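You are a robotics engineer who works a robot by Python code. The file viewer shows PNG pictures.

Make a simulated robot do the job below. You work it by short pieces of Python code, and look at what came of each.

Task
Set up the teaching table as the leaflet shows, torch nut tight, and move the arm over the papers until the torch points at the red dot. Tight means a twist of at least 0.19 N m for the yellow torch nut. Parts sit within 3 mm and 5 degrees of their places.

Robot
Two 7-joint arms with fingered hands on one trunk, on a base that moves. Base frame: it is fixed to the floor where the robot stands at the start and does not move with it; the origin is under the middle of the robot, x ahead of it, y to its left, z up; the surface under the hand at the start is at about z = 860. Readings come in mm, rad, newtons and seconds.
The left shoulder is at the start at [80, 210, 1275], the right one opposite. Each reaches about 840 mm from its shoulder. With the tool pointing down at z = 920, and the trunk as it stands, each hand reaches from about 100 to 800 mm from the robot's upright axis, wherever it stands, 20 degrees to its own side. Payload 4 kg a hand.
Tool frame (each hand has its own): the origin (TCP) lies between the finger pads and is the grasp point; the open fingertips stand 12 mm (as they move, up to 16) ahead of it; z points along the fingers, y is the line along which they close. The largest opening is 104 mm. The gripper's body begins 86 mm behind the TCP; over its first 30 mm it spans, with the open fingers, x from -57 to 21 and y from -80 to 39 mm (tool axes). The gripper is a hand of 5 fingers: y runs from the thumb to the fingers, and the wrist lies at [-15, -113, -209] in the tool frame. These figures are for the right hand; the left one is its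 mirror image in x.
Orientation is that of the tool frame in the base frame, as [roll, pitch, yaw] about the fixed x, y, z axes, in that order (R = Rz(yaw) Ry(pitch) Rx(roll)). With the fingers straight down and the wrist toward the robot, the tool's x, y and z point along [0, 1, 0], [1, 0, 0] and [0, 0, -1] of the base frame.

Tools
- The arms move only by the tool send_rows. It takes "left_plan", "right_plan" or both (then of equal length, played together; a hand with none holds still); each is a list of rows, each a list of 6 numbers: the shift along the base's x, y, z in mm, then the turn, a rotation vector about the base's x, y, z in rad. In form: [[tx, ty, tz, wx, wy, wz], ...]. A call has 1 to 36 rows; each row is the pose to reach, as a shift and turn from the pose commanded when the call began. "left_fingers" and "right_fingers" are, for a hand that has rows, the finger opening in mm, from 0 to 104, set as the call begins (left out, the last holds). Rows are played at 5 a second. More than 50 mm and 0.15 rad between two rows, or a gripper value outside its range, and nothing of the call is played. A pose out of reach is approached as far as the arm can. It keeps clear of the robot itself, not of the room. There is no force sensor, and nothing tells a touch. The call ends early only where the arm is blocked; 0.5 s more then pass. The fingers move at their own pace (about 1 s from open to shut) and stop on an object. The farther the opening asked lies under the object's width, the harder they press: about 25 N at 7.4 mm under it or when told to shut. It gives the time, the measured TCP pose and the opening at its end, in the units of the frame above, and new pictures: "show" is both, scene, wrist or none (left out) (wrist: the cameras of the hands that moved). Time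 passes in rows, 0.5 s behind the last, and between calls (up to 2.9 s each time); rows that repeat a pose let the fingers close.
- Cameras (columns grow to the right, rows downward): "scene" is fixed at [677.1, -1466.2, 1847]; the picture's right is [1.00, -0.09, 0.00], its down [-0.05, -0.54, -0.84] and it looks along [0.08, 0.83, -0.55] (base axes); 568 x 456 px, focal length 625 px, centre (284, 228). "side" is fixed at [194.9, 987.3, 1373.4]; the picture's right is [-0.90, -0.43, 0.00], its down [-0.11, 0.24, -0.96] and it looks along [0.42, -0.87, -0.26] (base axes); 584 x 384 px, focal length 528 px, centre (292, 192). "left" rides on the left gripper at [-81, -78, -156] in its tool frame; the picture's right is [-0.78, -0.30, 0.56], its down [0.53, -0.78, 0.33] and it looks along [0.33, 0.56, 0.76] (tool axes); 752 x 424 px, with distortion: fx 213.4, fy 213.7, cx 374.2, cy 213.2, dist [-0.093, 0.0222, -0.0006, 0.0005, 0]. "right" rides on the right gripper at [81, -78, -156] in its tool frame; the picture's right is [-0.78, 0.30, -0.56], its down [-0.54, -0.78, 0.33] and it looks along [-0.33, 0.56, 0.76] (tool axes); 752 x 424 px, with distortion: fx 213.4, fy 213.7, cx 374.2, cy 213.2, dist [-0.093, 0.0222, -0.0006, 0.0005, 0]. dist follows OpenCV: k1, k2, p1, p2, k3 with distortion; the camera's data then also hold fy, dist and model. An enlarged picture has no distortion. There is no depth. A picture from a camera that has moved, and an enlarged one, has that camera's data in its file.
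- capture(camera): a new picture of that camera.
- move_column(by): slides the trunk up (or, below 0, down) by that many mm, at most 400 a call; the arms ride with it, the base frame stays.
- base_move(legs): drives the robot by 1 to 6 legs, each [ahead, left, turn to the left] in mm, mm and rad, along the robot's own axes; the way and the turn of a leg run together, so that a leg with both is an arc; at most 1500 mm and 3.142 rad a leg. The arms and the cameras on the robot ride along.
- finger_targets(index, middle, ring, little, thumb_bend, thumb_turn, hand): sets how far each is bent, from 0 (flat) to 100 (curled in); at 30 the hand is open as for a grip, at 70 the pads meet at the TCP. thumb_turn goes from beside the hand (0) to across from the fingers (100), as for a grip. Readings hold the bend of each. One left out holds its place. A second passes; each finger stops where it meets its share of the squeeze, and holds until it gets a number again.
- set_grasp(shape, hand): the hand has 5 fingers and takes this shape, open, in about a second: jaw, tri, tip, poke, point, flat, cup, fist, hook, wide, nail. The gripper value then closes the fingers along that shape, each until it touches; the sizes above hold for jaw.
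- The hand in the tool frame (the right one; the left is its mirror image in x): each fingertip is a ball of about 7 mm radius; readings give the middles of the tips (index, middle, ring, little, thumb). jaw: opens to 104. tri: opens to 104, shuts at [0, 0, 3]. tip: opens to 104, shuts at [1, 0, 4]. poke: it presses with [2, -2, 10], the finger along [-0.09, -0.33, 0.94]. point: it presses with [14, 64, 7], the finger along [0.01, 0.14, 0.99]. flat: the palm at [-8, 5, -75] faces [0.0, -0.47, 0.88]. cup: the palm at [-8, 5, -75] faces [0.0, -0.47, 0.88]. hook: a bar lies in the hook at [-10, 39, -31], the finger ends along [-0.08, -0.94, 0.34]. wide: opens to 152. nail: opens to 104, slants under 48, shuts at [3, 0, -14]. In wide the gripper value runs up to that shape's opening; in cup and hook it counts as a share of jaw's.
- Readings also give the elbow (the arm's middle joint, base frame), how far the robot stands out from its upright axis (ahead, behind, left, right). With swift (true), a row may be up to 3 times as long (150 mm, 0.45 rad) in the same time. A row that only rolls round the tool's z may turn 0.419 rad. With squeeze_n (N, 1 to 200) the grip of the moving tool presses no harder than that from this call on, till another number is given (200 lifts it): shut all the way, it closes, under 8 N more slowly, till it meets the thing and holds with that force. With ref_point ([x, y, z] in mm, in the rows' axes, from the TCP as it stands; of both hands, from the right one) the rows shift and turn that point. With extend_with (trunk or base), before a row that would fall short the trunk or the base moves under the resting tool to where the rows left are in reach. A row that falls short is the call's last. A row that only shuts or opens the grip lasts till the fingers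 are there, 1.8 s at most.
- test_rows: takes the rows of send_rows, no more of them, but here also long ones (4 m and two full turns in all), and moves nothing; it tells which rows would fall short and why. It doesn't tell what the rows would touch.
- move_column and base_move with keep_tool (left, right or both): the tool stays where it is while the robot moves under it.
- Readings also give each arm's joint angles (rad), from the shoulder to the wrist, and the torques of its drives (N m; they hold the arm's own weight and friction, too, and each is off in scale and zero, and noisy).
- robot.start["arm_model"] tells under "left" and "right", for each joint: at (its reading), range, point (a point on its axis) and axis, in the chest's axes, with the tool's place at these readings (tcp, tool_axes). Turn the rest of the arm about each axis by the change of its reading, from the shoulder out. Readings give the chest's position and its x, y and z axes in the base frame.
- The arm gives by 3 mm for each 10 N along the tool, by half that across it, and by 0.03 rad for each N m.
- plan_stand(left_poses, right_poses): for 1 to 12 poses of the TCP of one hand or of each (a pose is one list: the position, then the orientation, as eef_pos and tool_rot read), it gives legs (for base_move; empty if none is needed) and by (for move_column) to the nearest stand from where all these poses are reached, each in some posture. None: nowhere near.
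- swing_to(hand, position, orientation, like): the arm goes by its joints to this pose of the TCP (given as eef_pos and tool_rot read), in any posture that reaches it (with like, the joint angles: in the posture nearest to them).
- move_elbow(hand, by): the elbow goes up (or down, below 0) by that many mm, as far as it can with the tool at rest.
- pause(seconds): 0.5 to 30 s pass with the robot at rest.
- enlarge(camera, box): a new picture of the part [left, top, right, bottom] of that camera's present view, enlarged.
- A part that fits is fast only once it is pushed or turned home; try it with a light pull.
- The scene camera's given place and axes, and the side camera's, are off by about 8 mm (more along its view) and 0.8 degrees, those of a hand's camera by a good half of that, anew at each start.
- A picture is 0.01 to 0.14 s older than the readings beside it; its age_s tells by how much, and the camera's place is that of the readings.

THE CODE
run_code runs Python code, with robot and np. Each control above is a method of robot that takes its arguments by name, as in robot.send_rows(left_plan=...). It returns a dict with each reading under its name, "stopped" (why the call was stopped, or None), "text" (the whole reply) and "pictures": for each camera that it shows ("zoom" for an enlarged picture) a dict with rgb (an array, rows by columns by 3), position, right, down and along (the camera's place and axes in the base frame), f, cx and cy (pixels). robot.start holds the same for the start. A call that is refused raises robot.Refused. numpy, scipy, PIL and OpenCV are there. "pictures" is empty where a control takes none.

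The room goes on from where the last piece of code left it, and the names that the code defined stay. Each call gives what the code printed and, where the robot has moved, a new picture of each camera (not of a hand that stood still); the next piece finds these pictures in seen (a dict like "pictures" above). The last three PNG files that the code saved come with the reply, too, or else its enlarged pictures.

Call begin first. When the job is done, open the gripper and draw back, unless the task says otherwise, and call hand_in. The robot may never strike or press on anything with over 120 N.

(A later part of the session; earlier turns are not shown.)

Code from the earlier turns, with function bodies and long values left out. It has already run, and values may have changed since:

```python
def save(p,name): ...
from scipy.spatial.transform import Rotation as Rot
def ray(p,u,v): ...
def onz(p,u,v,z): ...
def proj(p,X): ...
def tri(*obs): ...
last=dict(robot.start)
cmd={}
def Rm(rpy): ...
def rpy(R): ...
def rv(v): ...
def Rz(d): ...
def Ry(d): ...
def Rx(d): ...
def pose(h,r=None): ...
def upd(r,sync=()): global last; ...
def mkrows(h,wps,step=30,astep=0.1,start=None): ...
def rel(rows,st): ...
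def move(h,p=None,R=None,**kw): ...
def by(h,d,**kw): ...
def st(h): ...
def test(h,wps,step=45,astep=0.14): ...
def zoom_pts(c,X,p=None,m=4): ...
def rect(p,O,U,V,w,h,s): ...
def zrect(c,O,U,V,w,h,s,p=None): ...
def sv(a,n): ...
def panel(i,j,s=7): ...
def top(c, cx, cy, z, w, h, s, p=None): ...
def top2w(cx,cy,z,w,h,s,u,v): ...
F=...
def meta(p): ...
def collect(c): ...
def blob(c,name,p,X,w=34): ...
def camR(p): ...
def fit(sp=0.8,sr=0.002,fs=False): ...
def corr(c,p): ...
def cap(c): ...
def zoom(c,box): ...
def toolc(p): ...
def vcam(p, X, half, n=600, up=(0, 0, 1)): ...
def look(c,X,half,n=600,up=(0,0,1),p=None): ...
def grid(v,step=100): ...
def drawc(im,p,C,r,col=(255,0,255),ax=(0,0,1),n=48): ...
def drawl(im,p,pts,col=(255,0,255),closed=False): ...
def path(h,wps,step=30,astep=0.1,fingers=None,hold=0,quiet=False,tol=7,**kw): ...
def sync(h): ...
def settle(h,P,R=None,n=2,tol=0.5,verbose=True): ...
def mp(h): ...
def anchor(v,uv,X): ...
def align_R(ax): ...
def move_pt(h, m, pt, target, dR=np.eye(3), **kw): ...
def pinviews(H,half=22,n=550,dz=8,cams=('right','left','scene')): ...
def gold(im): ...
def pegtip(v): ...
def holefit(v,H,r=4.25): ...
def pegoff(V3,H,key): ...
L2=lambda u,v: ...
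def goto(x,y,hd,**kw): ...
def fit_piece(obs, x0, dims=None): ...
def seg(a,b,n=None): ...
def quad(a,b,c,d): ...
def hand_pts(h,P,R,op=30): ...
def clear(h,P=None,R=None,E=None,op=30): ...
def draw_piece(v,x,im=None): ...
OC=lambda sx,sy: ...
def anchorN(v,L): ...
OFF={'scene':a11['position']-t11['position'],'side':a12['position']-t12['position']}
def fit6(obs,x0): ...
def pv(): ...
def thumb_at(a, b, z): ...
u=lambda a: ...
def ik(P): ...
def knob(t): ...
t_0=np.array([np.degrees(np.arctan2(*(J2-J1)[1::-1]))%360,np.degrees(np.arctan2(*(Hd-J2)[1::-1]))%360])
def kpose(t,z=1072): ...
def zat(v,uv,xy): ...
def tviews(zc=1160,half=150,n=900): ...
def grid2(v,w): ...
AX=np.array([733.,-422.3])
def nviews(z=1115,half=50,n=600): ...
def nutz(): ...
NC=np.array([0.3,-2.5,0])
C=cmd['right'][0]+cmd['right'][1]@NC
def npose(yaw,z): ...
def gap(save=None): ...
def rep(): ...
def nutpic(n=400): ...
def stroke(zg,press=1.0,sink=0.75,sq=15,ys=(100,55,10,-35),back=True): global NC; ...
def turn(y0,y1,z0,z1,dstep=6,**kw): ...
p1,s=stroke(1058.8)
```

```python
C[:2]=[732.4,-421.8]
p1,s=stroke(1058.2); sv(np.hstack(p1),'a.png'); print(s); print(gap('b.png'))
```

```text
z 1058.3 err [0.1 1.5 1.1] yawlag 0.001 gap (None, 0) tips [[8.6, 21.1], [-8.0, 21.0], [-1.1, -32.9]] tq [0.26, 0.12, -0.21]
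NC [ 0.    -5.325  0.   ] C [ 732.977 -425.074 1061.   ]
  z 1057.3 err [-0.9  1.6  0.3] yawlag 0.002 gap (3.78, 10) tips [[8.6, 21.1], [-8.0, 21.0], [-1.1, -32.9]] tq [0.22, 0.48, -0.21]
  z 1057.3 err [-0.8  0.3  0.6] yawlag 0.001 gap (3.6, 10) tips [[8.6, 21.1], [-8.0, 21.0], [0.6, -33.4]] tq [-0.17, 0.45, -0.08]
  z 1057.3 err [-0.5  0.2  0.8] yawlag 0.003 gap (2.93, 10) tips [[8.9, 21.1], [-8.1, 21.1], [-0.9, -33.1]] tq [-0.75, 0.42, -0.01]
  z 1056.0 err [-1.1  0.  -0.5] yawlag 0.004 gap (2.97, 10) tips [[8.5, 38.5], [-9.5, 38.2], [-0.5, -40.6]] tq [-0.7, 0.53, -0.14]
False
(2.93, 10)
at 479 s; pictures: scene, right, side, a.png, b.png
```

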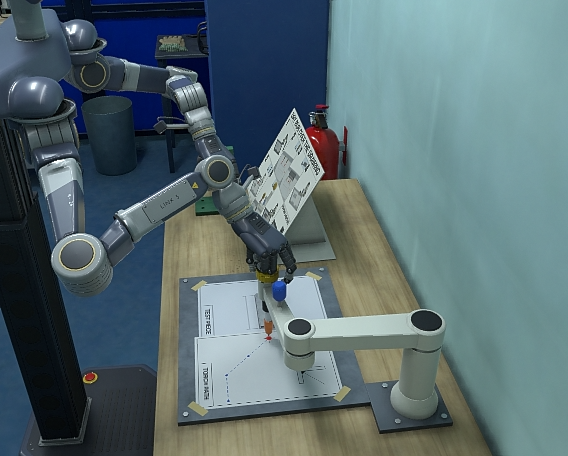

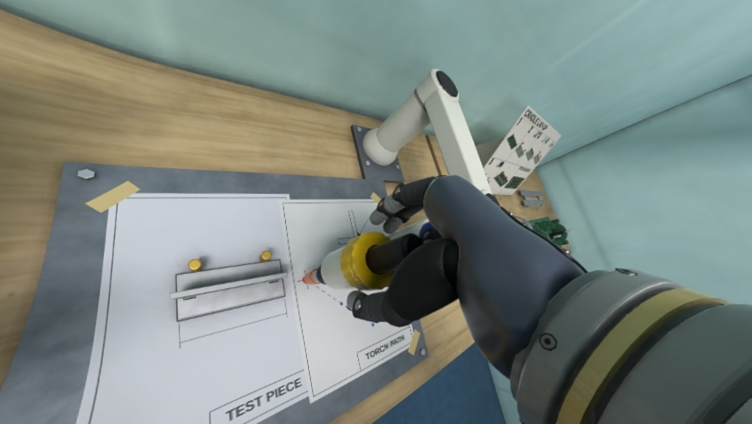

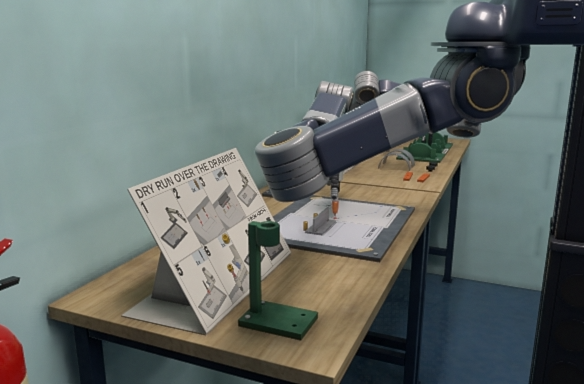

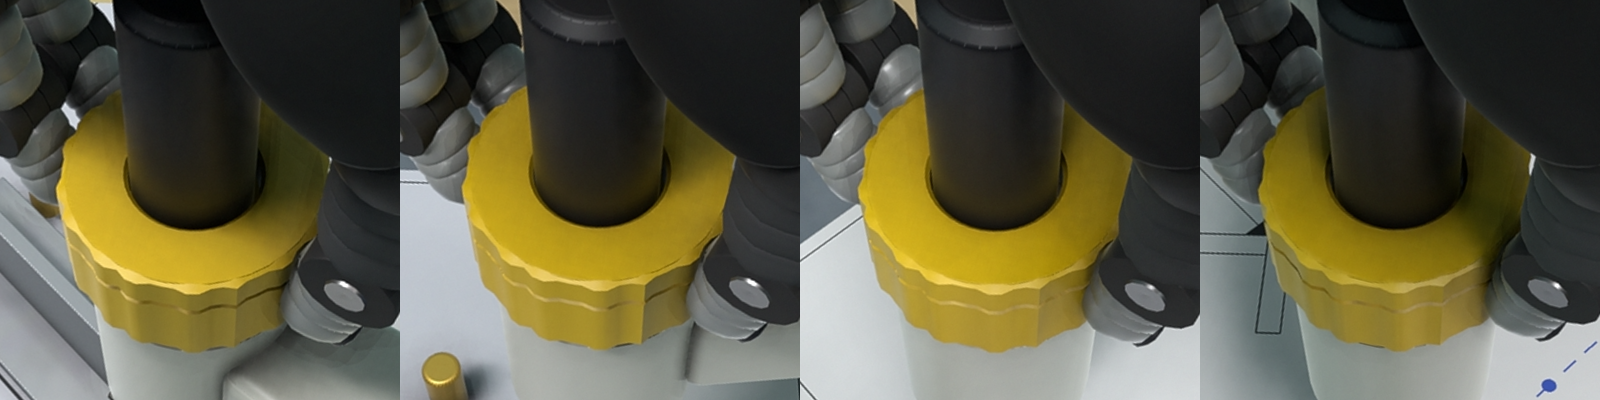

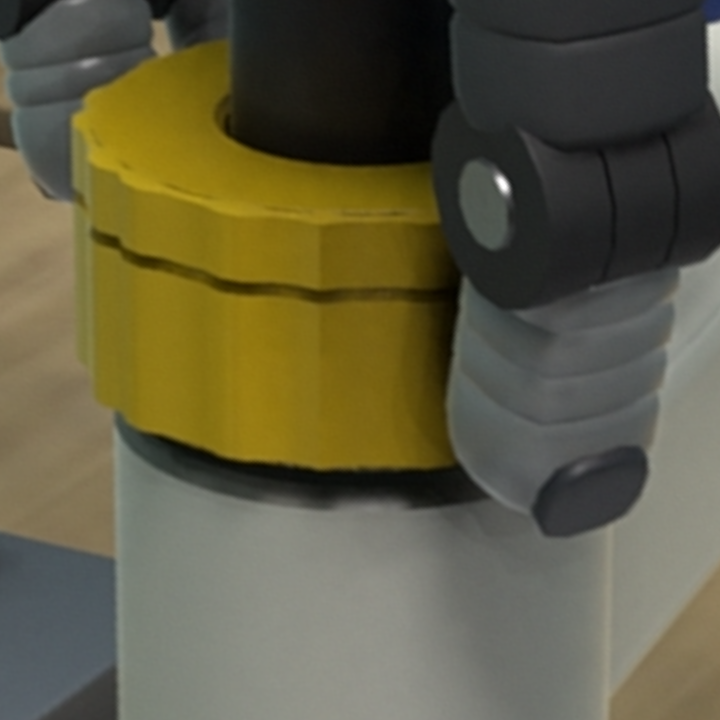

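```python
C[:2]=[732.4,-421.8]
p1,s=stroke(1057.6); sv(np.hstack(p1),'a.png'); print(s); print(gap('b.png'))
```

```text
z 1057.4 err [0.4 0.8 0.8] yawlag 0.001 gap (3.87, 1) tips [[8.2, 22.1], [-8.6, 22.2], [-0.9, -34.1]] tq [0.4, -0.22, -0.09]
NC [ 0.    -5.375  0.   ] C [ 732.986 -425.124 1061.   ]
  z 1056.5 err [ 0.2 -0.4  0.2] yawlag -0.002 gap (3.2, 10) tips [[9.2, 20.7], [-9.1, 21.7], [-0.9, -34.1]] tq [0.43, 0.12, -0.06]
  z 1057.4 err [-0.5  1.   1.3] yawlag 0.002 gap (3.15, 10) tips [[9.2, 20.7], [-9.1, 21.7], [-0.9, -34.1]] tq [-0.06, 0.7, -0.09]
  z 1057.2 err [-0.8  1.1  1.4] yawlag 0.001 gap (2.93, 10) tips [[9.2, 20.7], [-8.9, 20.4], [-1.0, -33.7]] tq [-0.59, 0.42, -0.01]
  z 1054.7 err [-0.4  1.2 -1.1] yawlag 0.004 gap (2.88, 10) tips [[8.9, 38.2], [-9.0, 38.9], [-0.4, -39.5]] tq [-0.69, 0.48, -0.1]
False
(2.97, 10)
at 493 s; pictures: scene, side, a.png, b.png
```

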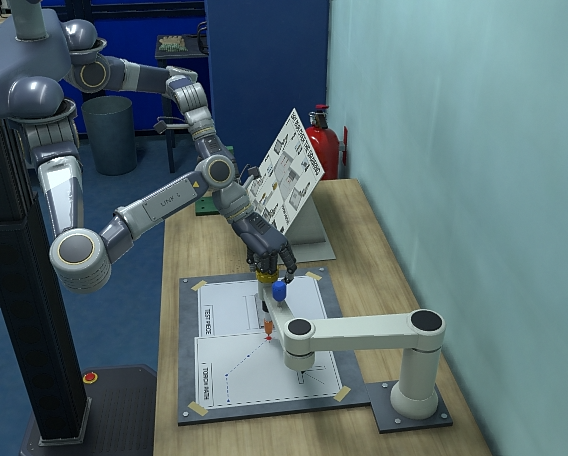

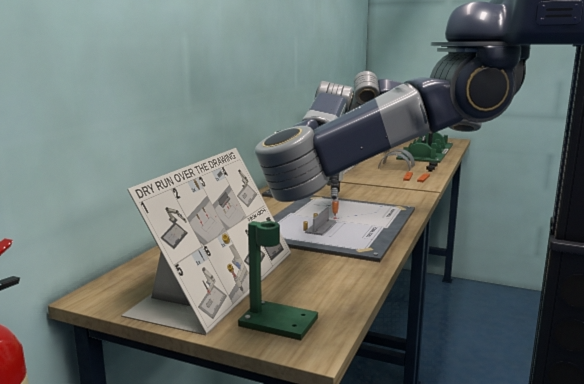

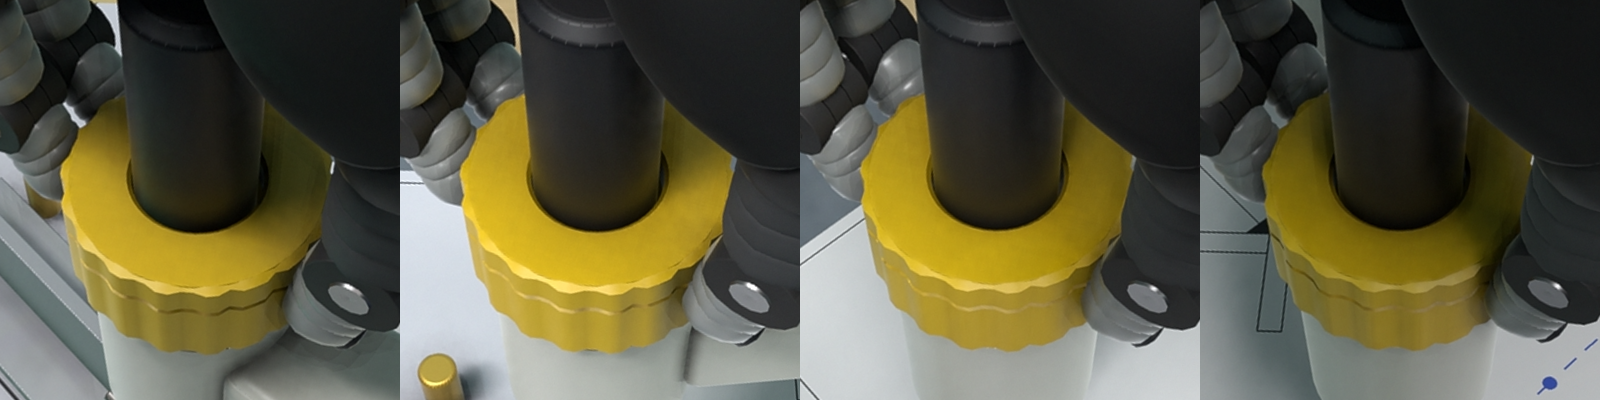

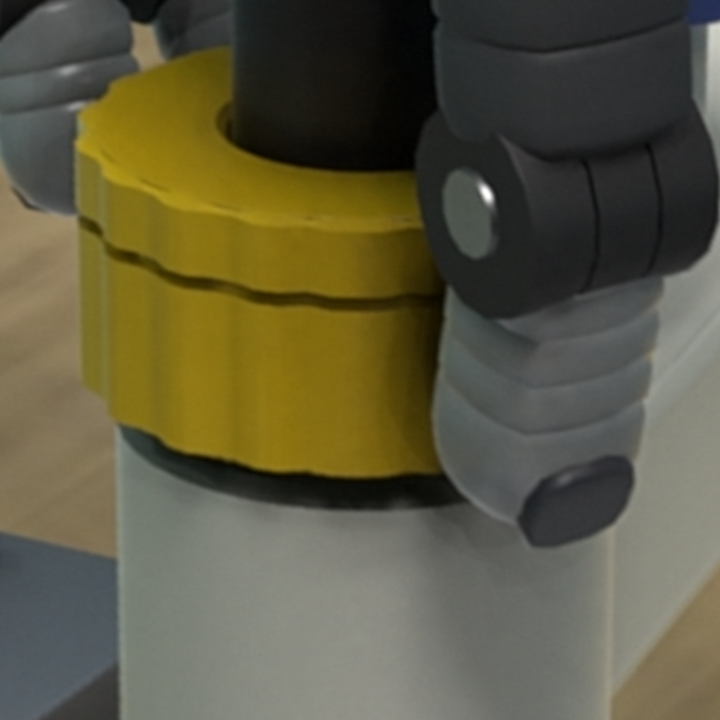

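```python
C[:2]=[732.4,-421.8]
p1,s=stroke(1057.0); sv(np.hstack(p1),'a.png'); print(s); print(gap('b.png'))
```

```text
z 1055.5 err [-0.5  1.  -0.5] yawlag -0.004 gap (None, 0) tips [[9.1, 20.4], [-8.9, 20.8], [-0.8, -34.4]] tq [0.68, 0.1, -0.14]
NC [ 0.  -6.3  0. ] C [ 733.147 -426.035 1061.   ]
  z 1056.2 err [-1.2  2.7  0.5] yawlag 0.01 gap (2.7, 10) tips [[10.2, 21.2], [-9.1, 21.6], [1.6, -33.4]] tq [0.27, 0.7, 0.0]
  z 1055.2 err [ 0.7  1.1 -0.3] yawlag 0.007 gap (2.7, 10) tips [[7.9, 18.5], [-7.9, 23.8], [0.2, -32.5]] tq [-0.57, 0.62, -0.1]
  z 1056.9 err [ 1.5 -0.7  1.7] yawlag 0.012 gap (2.61, 10) tips [[9.3, 17.4], [-9.4, 23.8], [2.4, -30.4]] tq [-0.48, -0.46, -0.2]
  z 1056.6 err [-0.2 -0.1  1.3] yawlag 0.006 gap (2.56, 10) tips [[7.4, 38.1], [-8.1, 37.4], [-0.3, -38.8]] tq [-0.57, 0.65, -0.09]
False
(2.61, 10)
at 508 s; pictures: scene, right, side, a.png, b.png
```

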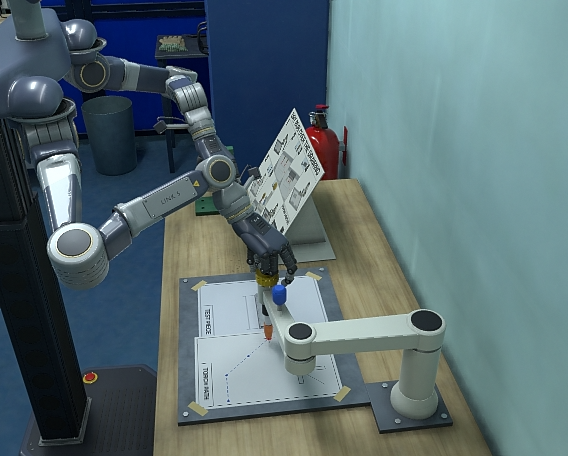

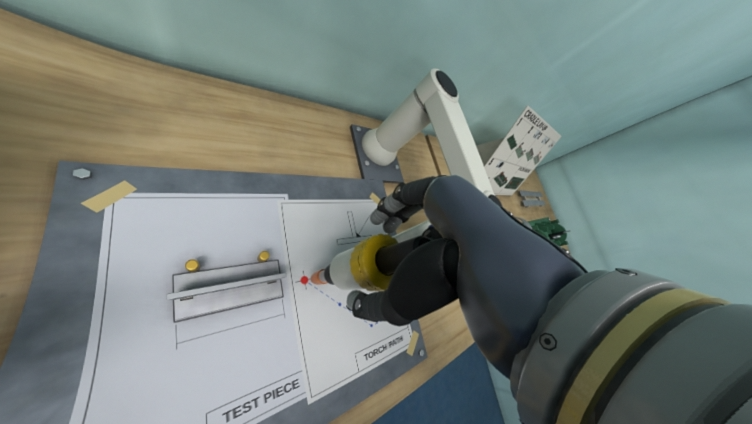

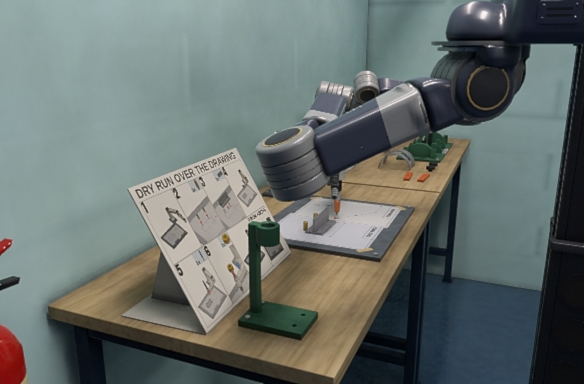

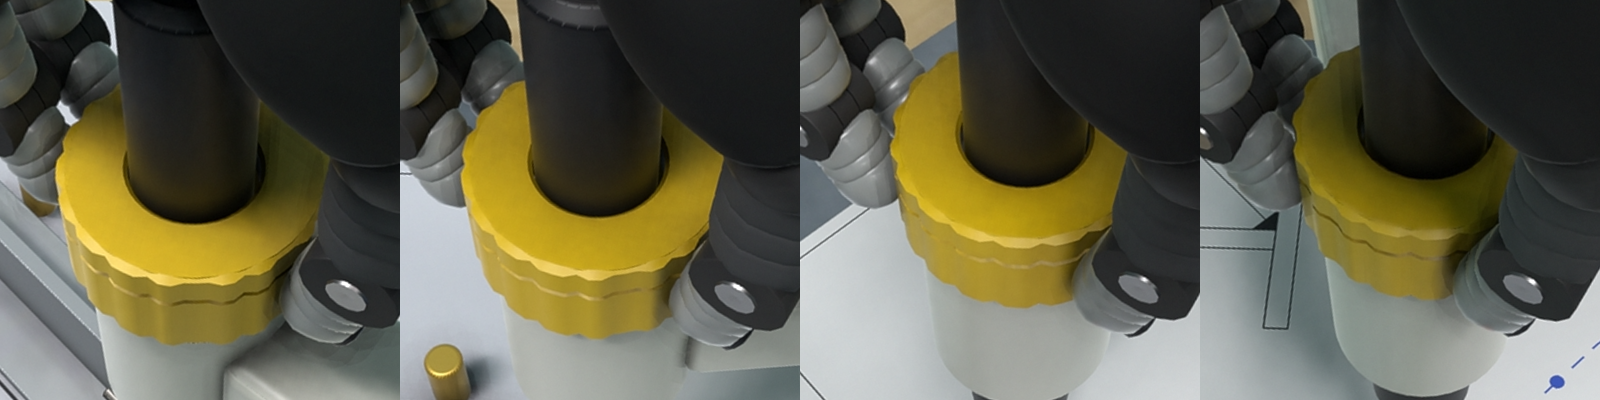

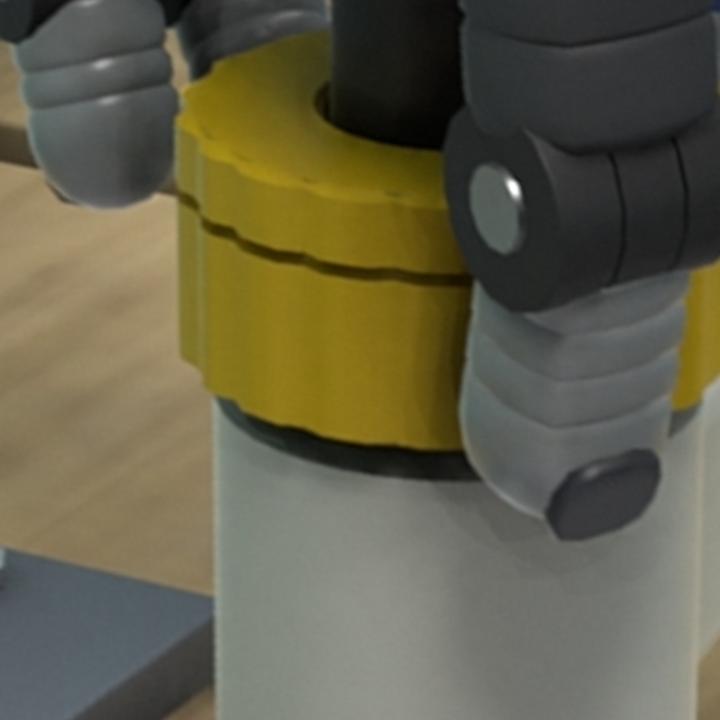

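```python
AX=np.array([734.,-435.]); m,R,V=nviews(1055,45)
print(pose('right'), cmd['right'])
print(OFF)
am=robot.start['arm_model']['right']; print(am)
print([k for k in last.keys()])
```

```text
tcp [ 737.842 -431.499 1056.882]
(array([ 738.1, -429.7, 1056.6]), array([[ 0.569,  0.823,  0.002],
       [ 0.823, -0.569,  0.002],
       [ 0.003,  0.001, -1.   ]])) (array([ 738.307, -429.648, 1055.25 ]), array([[ 0.574,  0.819,  0.   ],
       [ 0.819, -0.574,  0.   ],
       [ 0.   ,  0.   , -1.   ]]))
{'scene': array([-7.837,  0.086, -0.487]), 'side': array([ 2.467,  3.671, -6.981])}
{'at': [0.51417, 1.42803, -0.48538, 1.47498, 0.72239, -2.01603, 0.3351], 'range': [[-1.8675, 1.8675], [-1.15192, 2.16421], [-2.56563, 2.56563], [0.03491, 2.56563], [-2.86234, 2.86234], [-2.00713, 2.00713], [-3.00197, 3.00197]], 'point': [[76.2, -210.0, 70.3], [76.4, -210.0, 0.3], [154.0, -253.8, -12.3], [328.3, -362.9, -59.2], [351.9, -324.1, 27.7], [437.1, -263.7, 203.0], [479.5, -263.6, 147.3]], 'axis': [[0.0028, 0.0, -1.0], [-0.4919, -0.8707, -0.0014], [0.8622, -0.4869, -0.1399], [-0.3785, -0.8027, 0.4608], [0.4176, 0.2962, 0.859], [0.2622, -0.9444, 0.1982], [0.6053, 0.001, -0.796]], 'slides': [False, False, False, False, False, False, False], 'tcp': [551.5, -248.5, -5.7], 'tool_axes': [[-0.0004, 1.0, 0.0009], [1.0, 0.0004, 0.0044], [0.0044, 0.0009, -1.0]]}
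['stopped', 'text', 'time', 'left_eef_pos', 'left_tool_rot', 'left_grip_width', 'left_shape', 'left_bend', 'left_fingertips', 'left_joint angles', 'left_joint torques', 'left_elbow', 'right_eef_pos', 'right_tool_rot', 'right_grip_width', 'right_shape', 'right_bend', 'right_fingertips', 'right_joint angles', 'right_joint torques', 'right_elbow', 'trunk travel left (down, up)', 'robot x, y, heading', 'stands out', 'chest position', 'chest axes', 'pictures', 'arm_model', "right joints allow a turn about the tool's z of", "left joints allow a turn about the tool's z of", 'left hand out of reach, approached as far as the arm can']
at 508 s; pictures: a.png
```

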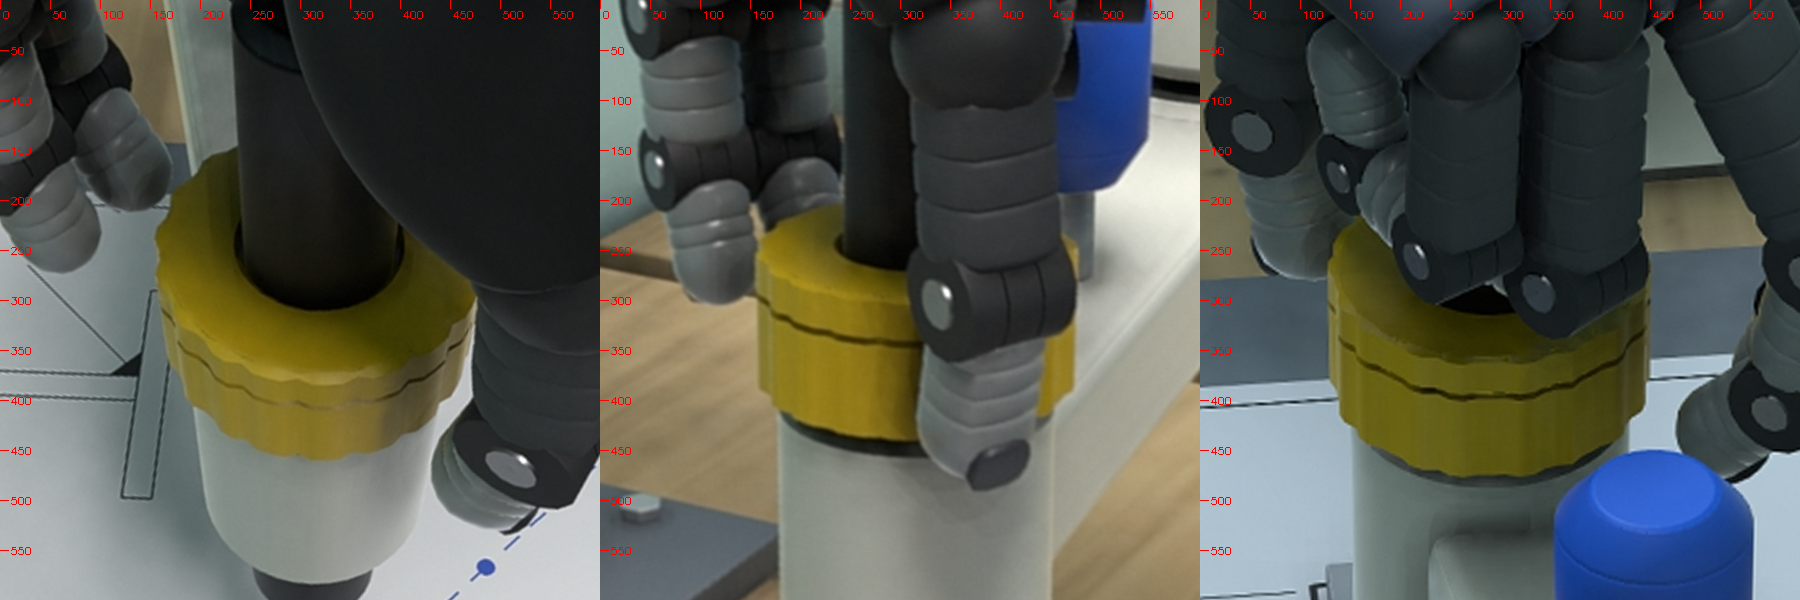

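```python
def axis2(obs):
    # obs: (view,u,v,offset) vertical axis from rays' xy lines
    A=np.zeros((2,2));b=np.zeros(2);L=[]
    for v,u_,w_,off in obs:
        o,d=ray(v,u_,w_); o=o-np.array(off); d2=d[:2]/np.linalg.norm(d[:2]); n=np.array([-d2[1],d2[0]]); A+=np.outer(n,n); b+=n*(n@o[:2]); L.append((n,o[:2]))
    X=np.linalg.solve(A,b); return X,[round(float(n@(X-o)),2) for n,o in L]
print(axis2([(V[0],319,250,[0,0,0]),(V[1],316,300,[0,0,0]),(V[2],288,330,[6.4,2.8,4.2])]))
print(axis2([(V[0],319,250,[0,0,0]),(V[2],288,330,[6.4,2.8,4.2])]))
print(onz(V[0],319,243,1061.5), V[0]['position'],V[1]['position'])
print(last['chest position'],last['chest axes'],last['right_joint angles'], last["right joints allow a turn about the tool's z of"])
```

```text
(array([ 731.799, -436.358]), [0.48, -0.11, 0.39])
(array([ 731.789, -443.028]), [0.0, 0.0])
[ 731.659 -440.899 1061.5  ] [ 723.268 -323.374 1209.49 ] [ 509.337  -65.98  1216.255]
[225.9, -80.8, 1317.7] [[1.0, 0.0079, -0.0022], [-0.0079, 1.0, 0.0008], [0.0022, -0.0008, 1.0]] [1.173, 1.206, -1.464, 1.791, 0.639, -1.484, 1.155] [2.269, -3.491]
at 508 s; pictures: none, as the robot has not moved
```

```python
C[:2]=[731.8,-438.5]; NC=np.array([0,-2.,0]); AX=C[:2].copy()
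move('right',*npose(-35,1055.5),step=4,quiet=True)
turn(-35,60,1055.5,1055.5,dstep=8,hold=1,quiet=True)
def rd():
    P,R=pose('right'); w=Rot.from_matrix(R@cmd['right'][1].T).as_rotvec()
    return np.r_[w[2],last['right_joint torques'],P-cmd['right'][0]]
ys=list(range(60,19,-5)); REF=[]
for a,b in zip(ys,ys[1:]):
    turn(a,b,1055.5,1055.5,dstep=2.5,quiet=True); REF.append(rd()); print(b,np.round(REF[-1],3))
turn(20,60,1055.5,1055.5,dstep=8,hold=1,quiet=True)
m,R,V=nviews(1055,45)
```

```text
55 [ 0.002 -0.61  12.64   5.22   1.97   0.7    0.58  -0.09  -1.047 -0.538 -0.3  ]
50 [ 0.002  0.05  11.71   5.27   2.33   0.58   0.71  -0.07  -0.886 -0.132  0.2  ]
45 [ 0.002 -0.62  11.59   5.33   1.66   0.61   0.7   -0.08  -1.014 -0.614  0.2  ]
40 [ 0.005 -0.04  11.32   5.39   2.27   0.46   0.8   -0.06  -0.032  0.814 -0.9  ]
35 [ 0.001 -0.44  11.41   5.07   2.43   0.33   0.9   -0.08   0.762 -0.547  1.   ]
30 [ 0.002 -0.67  11.99   5.24   1.83   0.3    0.82  -0.14   1.068  1.9   -0.8  ]
25 [ 0.007 -0.14  11.45   5.33   2.4    0.2    0.95  -0.09   1.187  1.055  0.8  ]
20 [ 0.004 -0.52  11.31   5.4    1.75   0.2    0.85  -0.1   -1.779  0.816  1.3  ]
tcp [ 732.007 -435.438 1056.973]
at 520 s; pictures: scene, right, side, a.png
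```

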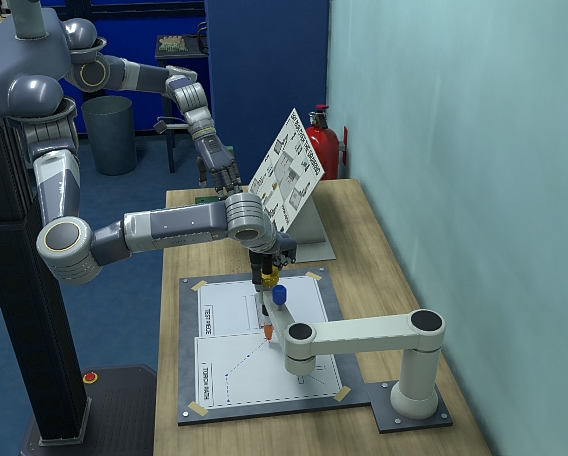

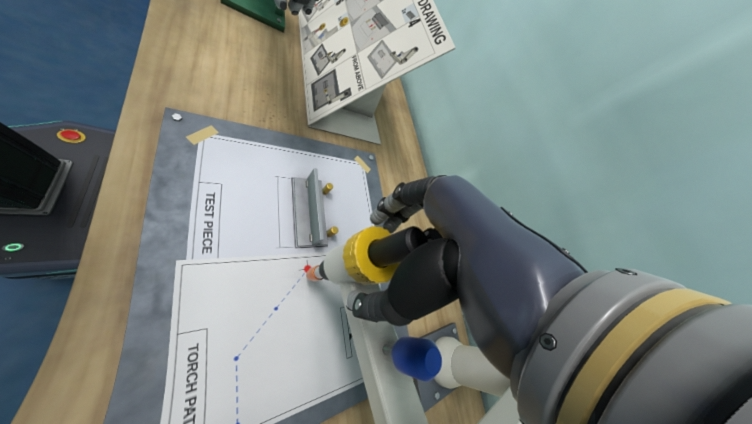

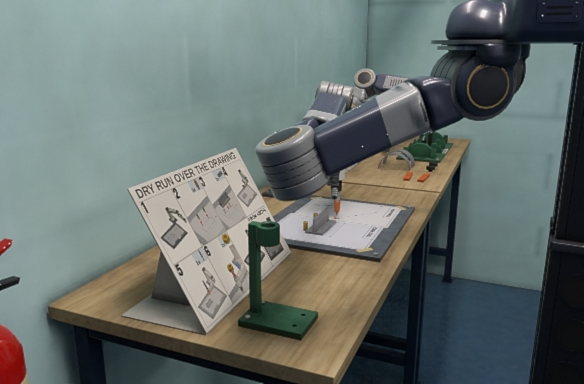

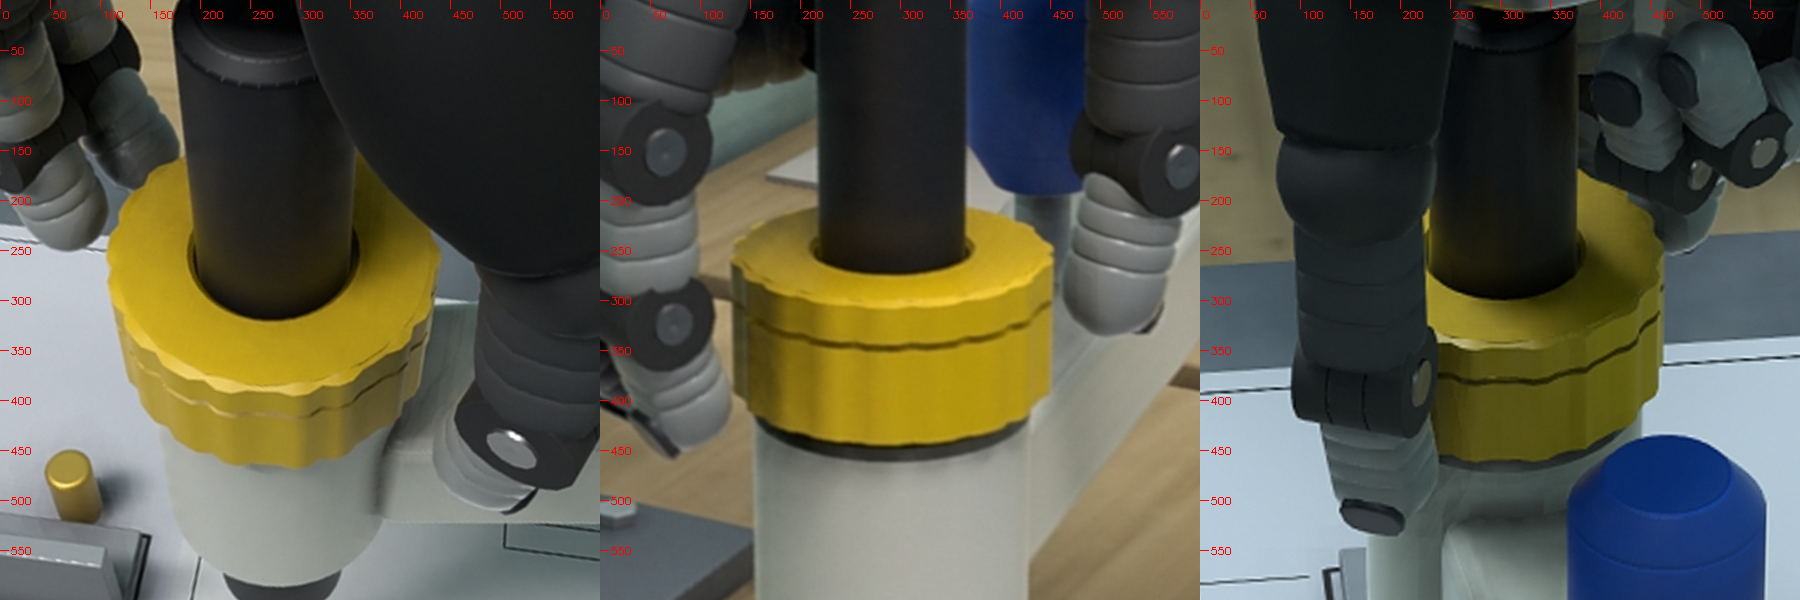

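```python
X,res=axis2([(V[0],273,260,[0,0,0]),(V[1],293,300,[0,0,0]),(V[2],303,300,[6.4,2.8,4.2])]); print(X,res)
C[:2]=X; AX=X.copy(); NC=np.array([0,-2.,0])
move('right',*npose(60,1055.0),step=3,hold=1,quiet=True)
by('right',[0,0,0],fingers=0,hold=5,squeeze_n=20,quiet=True); rep()
def lv(n=400): return look('left',np.r_[AX,1053],30,n)['rgb']
PL=[lv()]; PR=[nutpic()]
sv(np.hstack([PL[0],PR[0]]),'a.png')
```

```text
[ 731.77  -435.069] [-0.45, 0.77, 0.76]
  z 1054.9 err [-0.2  0.  -0.1] yawlag -0.002 gap (2.74, 10) tips [[7.8, 24.4], [-9.0, 23.8], [-0.6, -31.4]] tq [0.87, 0.56, -0.09]
at 524 s; pictures: scene, right, side, a.png
```

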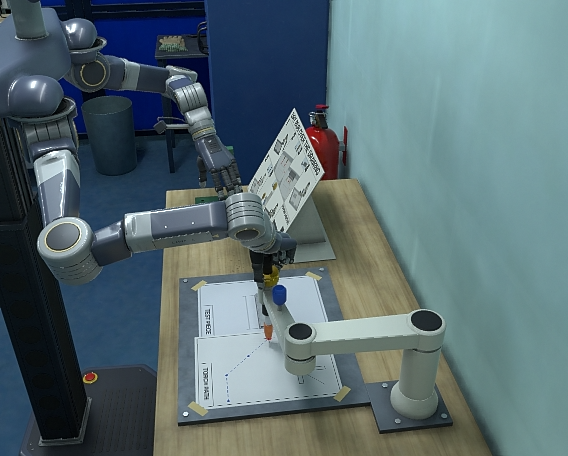

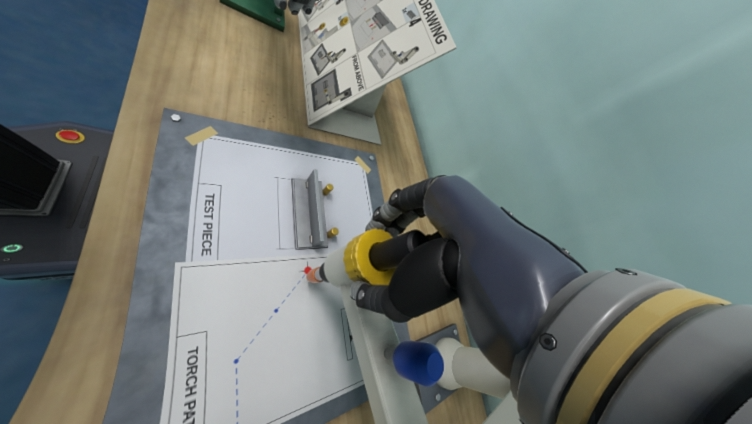

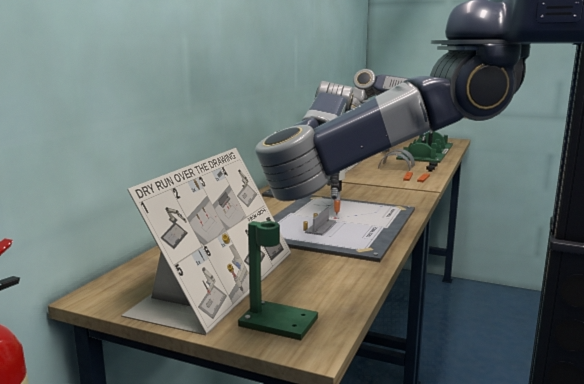

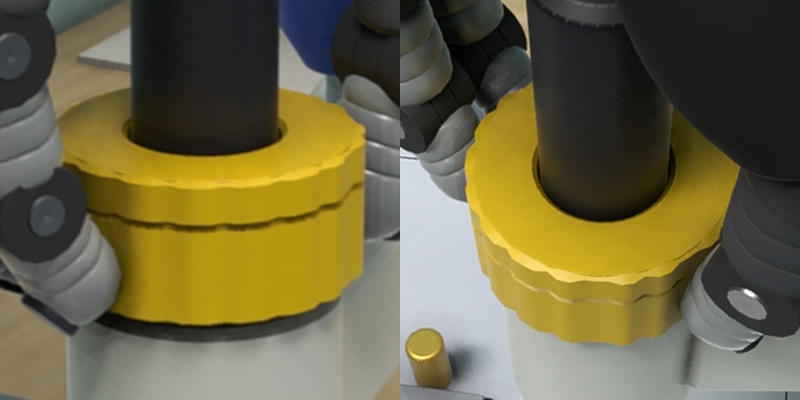

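```python
t0=np.array(last['right_fingertips']); NC=np.array([0,(t0[:2,1].mean()+t0[4,1])/2+0.6,0]); C[:2]=(cmd['right'][0]+cmd['right'][1]@NC)[:2]
for i,(a,b) in enumerate(list(zip(ys,ys[1:]))[:4]):
    r=turn(a,b,1055.0,1055.0,dstep=2.5,quiet=True); x=rd(); t=np.array(last['right_fingertips'])
    print(b,'lag',round(x[0],3),'dtq',np.round((x-REF[i])[1:8],2),'err',np.round(x[8:],1),t[[0,1,4],:2].tolist())
    PL.append(lv()); PR.append(nutpic())
    if r['bad']: break
sv(np.vstack([np.hstack(PL),np.hstack(PR)]),'a.png')
```

```text
55 lag 0.001 dtq [ 1.35  1.24  0.92  0.06 -0.14  0.36  0.09] err [-0.4  0.7  0.1] [[8.5, 23.8], [-10.0, 24.5], [-3.7, -31.1]]
50 lag 0.006 dtq [ 0.43  1.62  0.35 -1.22 -0.3  -0.19  0.1 ] err [-0.4  0.7  0. ] [[9.8, 23.4], [-8.8, 24.3], [-4.5, -30.1]]
45 lag 0.014 dtq [ 0.89  1.49  0.38  0.57  0.05 -0.01  0.48] err [ 0.9 -0.1 -0.6] [[9.3, 23.8], [-8.8, 24.3], [-4.5, -30.1]]
40 lag 0.014 dtq [ 1.38  1.46  0.18 -0.78 -0.43  0.18  0.22] err [ 0.1  2.5 -0.5] [[7.5, 22.6], [-9.9, 24.3], [2.6, -29.8]]
at 527 s; pictures: scene, right, side, a.png
```

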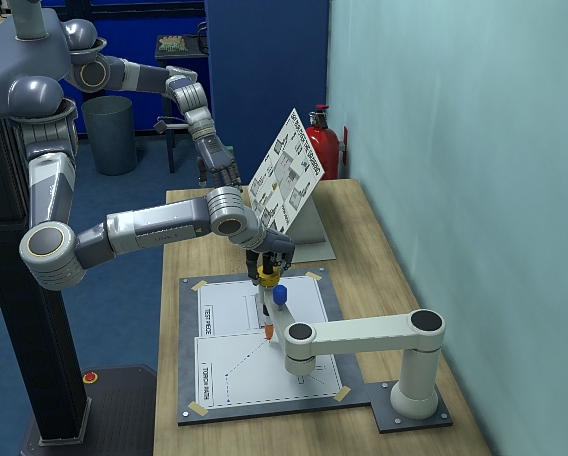

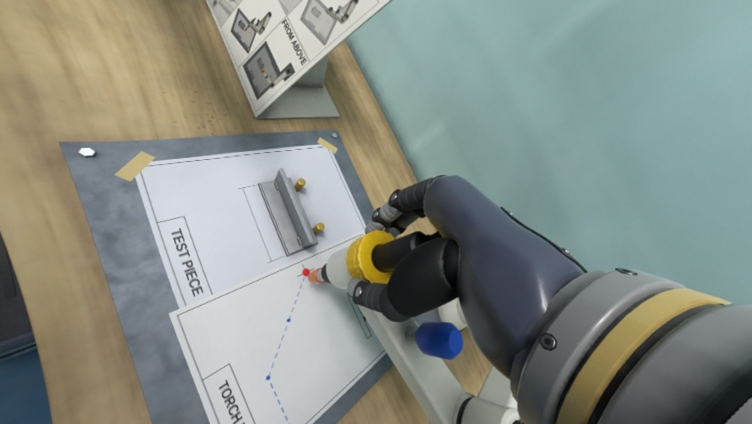

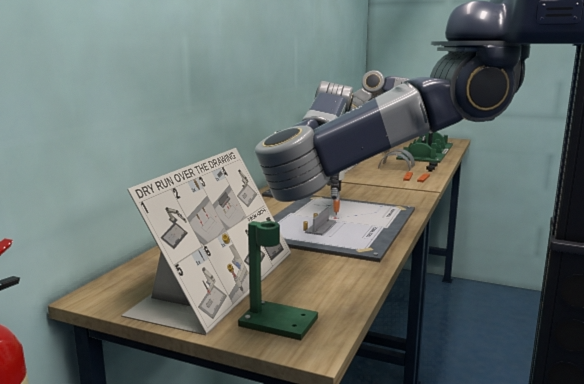

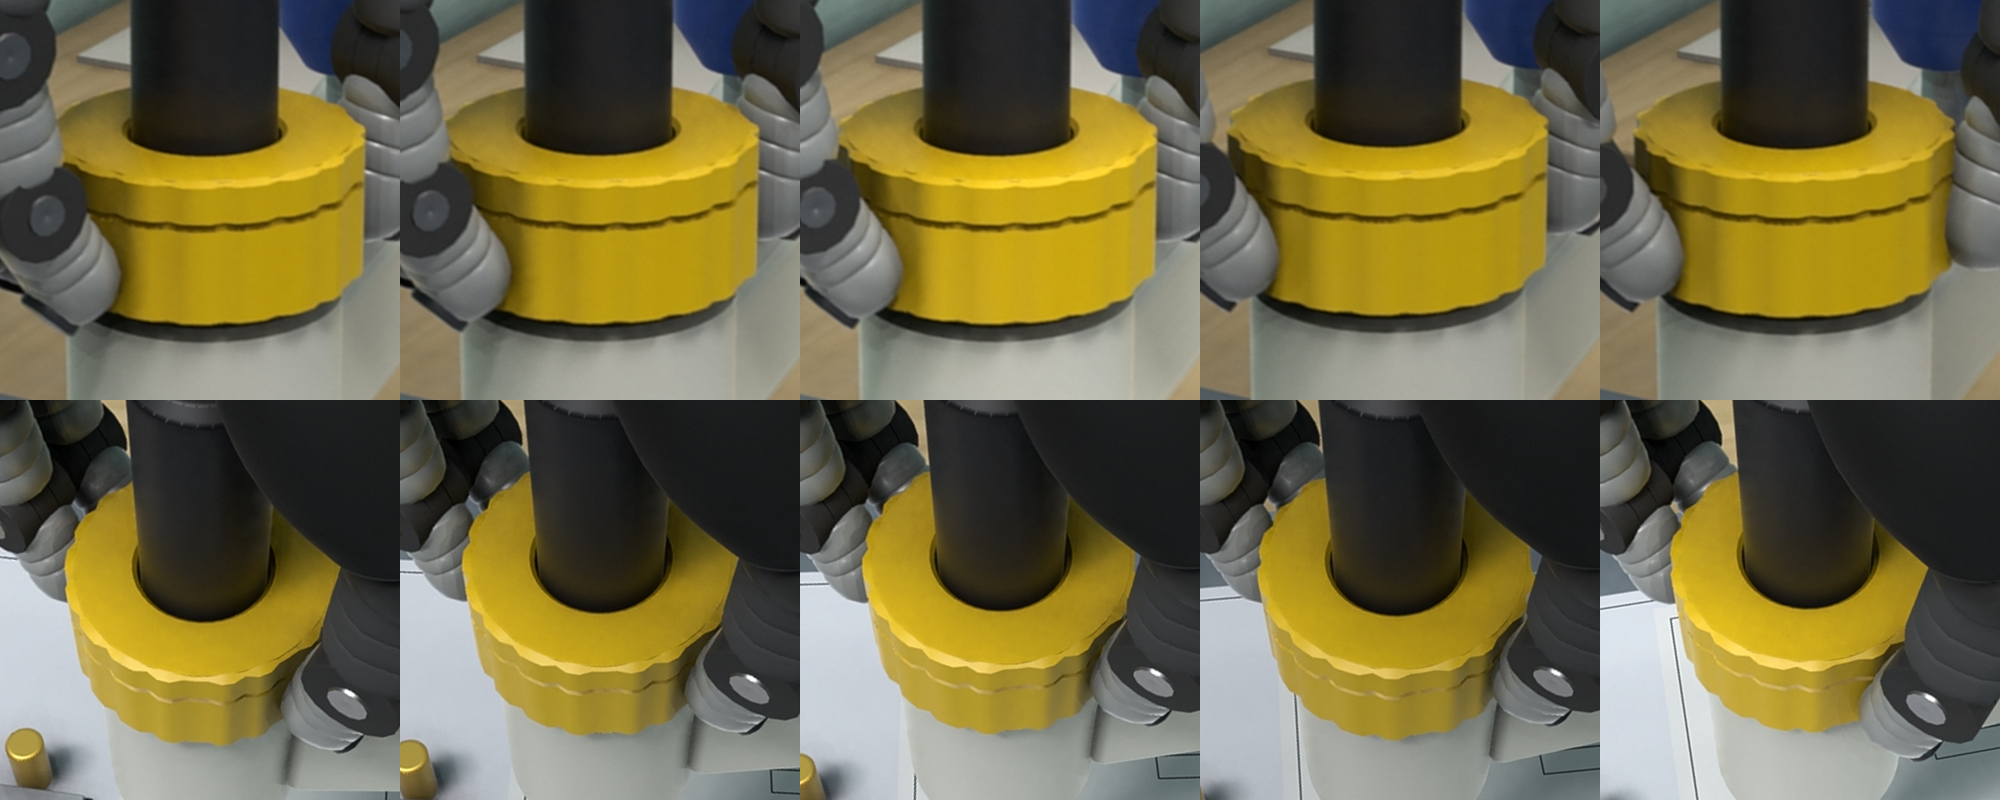

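```python
by('right',[0,0,0],fingers=68,hold=4,quiet=True); rep()
PL2=[lv()]
by('right',[0,0,90],step=10,hold=1)
PL2.append(lv())
sv(np.hstack(PL2),'a.png')
```

```text
z 1054.8 err [-0.1  1.1 -0.2] yawlag 0.003 gap (2.69, 10) tips [[8.5, 41.1], [-8.0, 41.4], [-0.4, -42.0]] tq [0.52, 0.73, -0.08]
right t 531.0 pos [ 734.2 -433.7 1144.8] err [ 0.6  0.3 -0.2] rerr [0.006 0.    0.003] grip 68.4 q [ 1.29  1.44 -1.28  1.46  1.74 -1.29 -0.56] elb [371.7, -576.6, 1270.5]
at 531 s; pictures: scene, right, side, a.png
```

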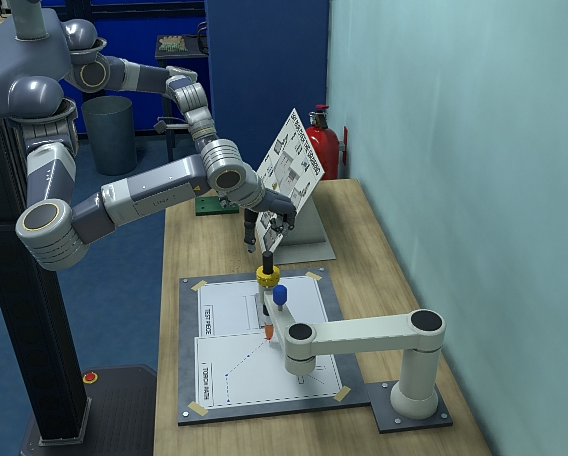

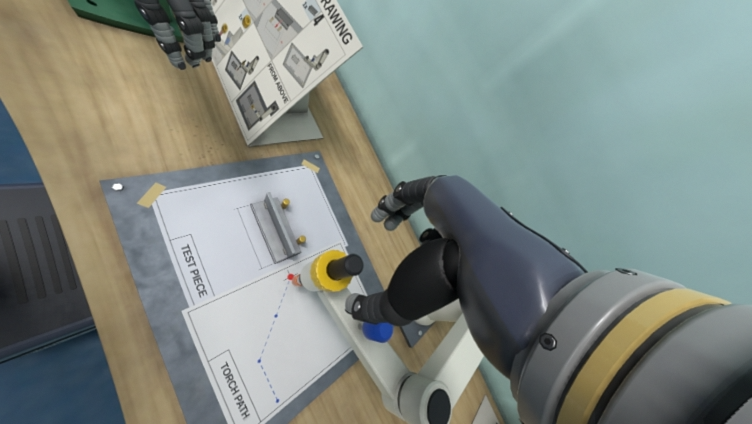

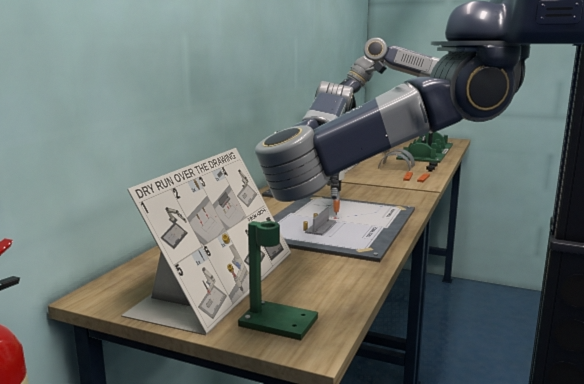

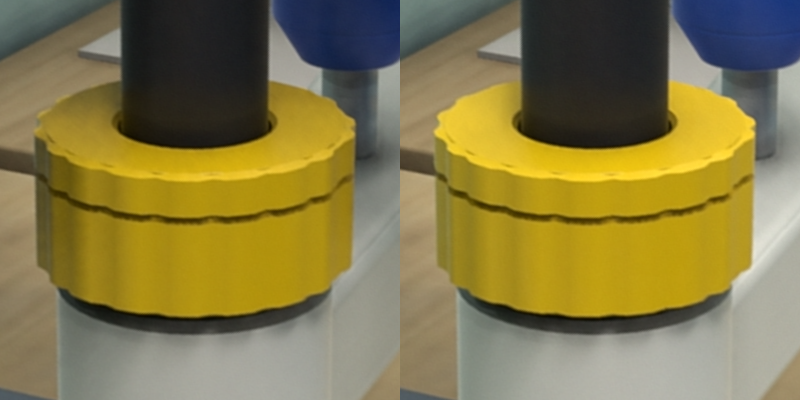

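```python
def tipv(half=25,n=500):
    X=F['red']+[0,-3,8]; m,R,p=mp('right')
    V=[look('right',X,half,n,p=p),look('left',X,half,n),look('scene',X-OFF['scene'],half,n),look('side',X-OFF['side'],half,n)]
    sv(np.hstack([grid(v,50) for v in V]),'a.png'); print([np.round(v['position']) for v in V]); return V
V=tipv()
```

```text
[array([ 626., -420., 1298.]), array([ 511.,  -66., 1217.]), array([  677., -1466.,  1847.]), array([ 195.,  987., 1373.])]
at 531 s; pictures: a.png
```

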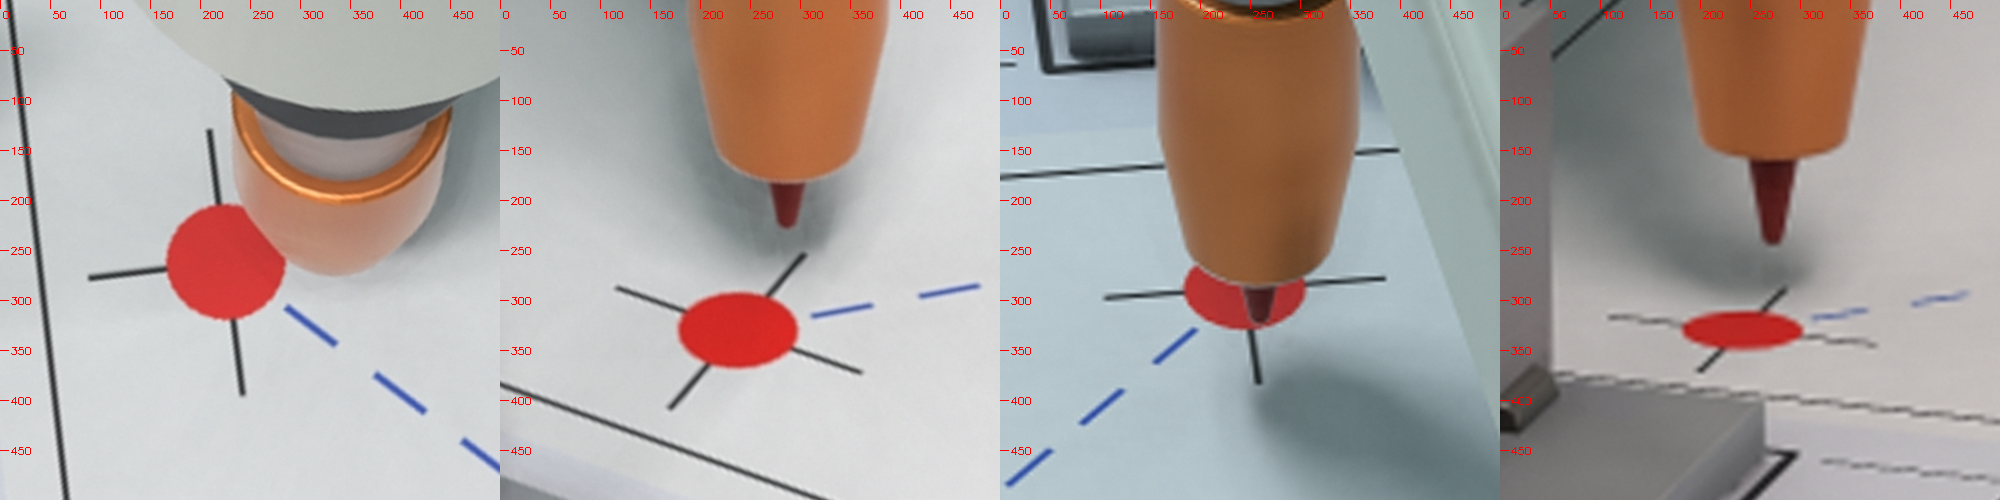

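```python
def tipoff(V,dots,tips):
    A=[];b=[]
    for v,d,t in zip(V,dots,tips):
        k=v['D']/v['f']
        A.append(v['right']); b.append((t[0]-d[0])*k)
        if t[1] is not None: A.append(v['down']); b.append((t[1]-d[1])*k)
    A=np.array(A);b=np.array(b); x=np.linalg.lstsq(A,b,rcond=None)[0]; print('offset',np.round(x,2),'res',np.round(A@x-b,2)); return x
off=tipoff(V,[(226,262),(238,330),(245,290),(243,330)],[(336,None),(287,227),(259,322),(272,244)])
Pnow=F['red'][:2]+off[:2]; tn=ik(Pnow); tf=ik(F['red']); print(Pnow,tn,tf,knob(tn),knob(tf),t_0)
m,R,p=mp('right'); K=np.r_[knob(tn),1075]
V=[look('right',K,45,500,p=p),look('left',K,45,500),look('scene',K+[6.4,2.8,4.2],45,500)]
sv(np.hstack([grid(v,50) for v in V]),'a.png')
```

```text
offset [  0.87 -10.9    5.6 ] res [-0.2   0.07 -0.14  0.13  0.07  0.13  0.06]
[ 733.497 -435.554] [182.216 102.475] [179.461 102.673] [ 751.838 -518.449] [ 751.254 -507.487] [211.212 180.642]
at 531 s; pictures: a.png
```

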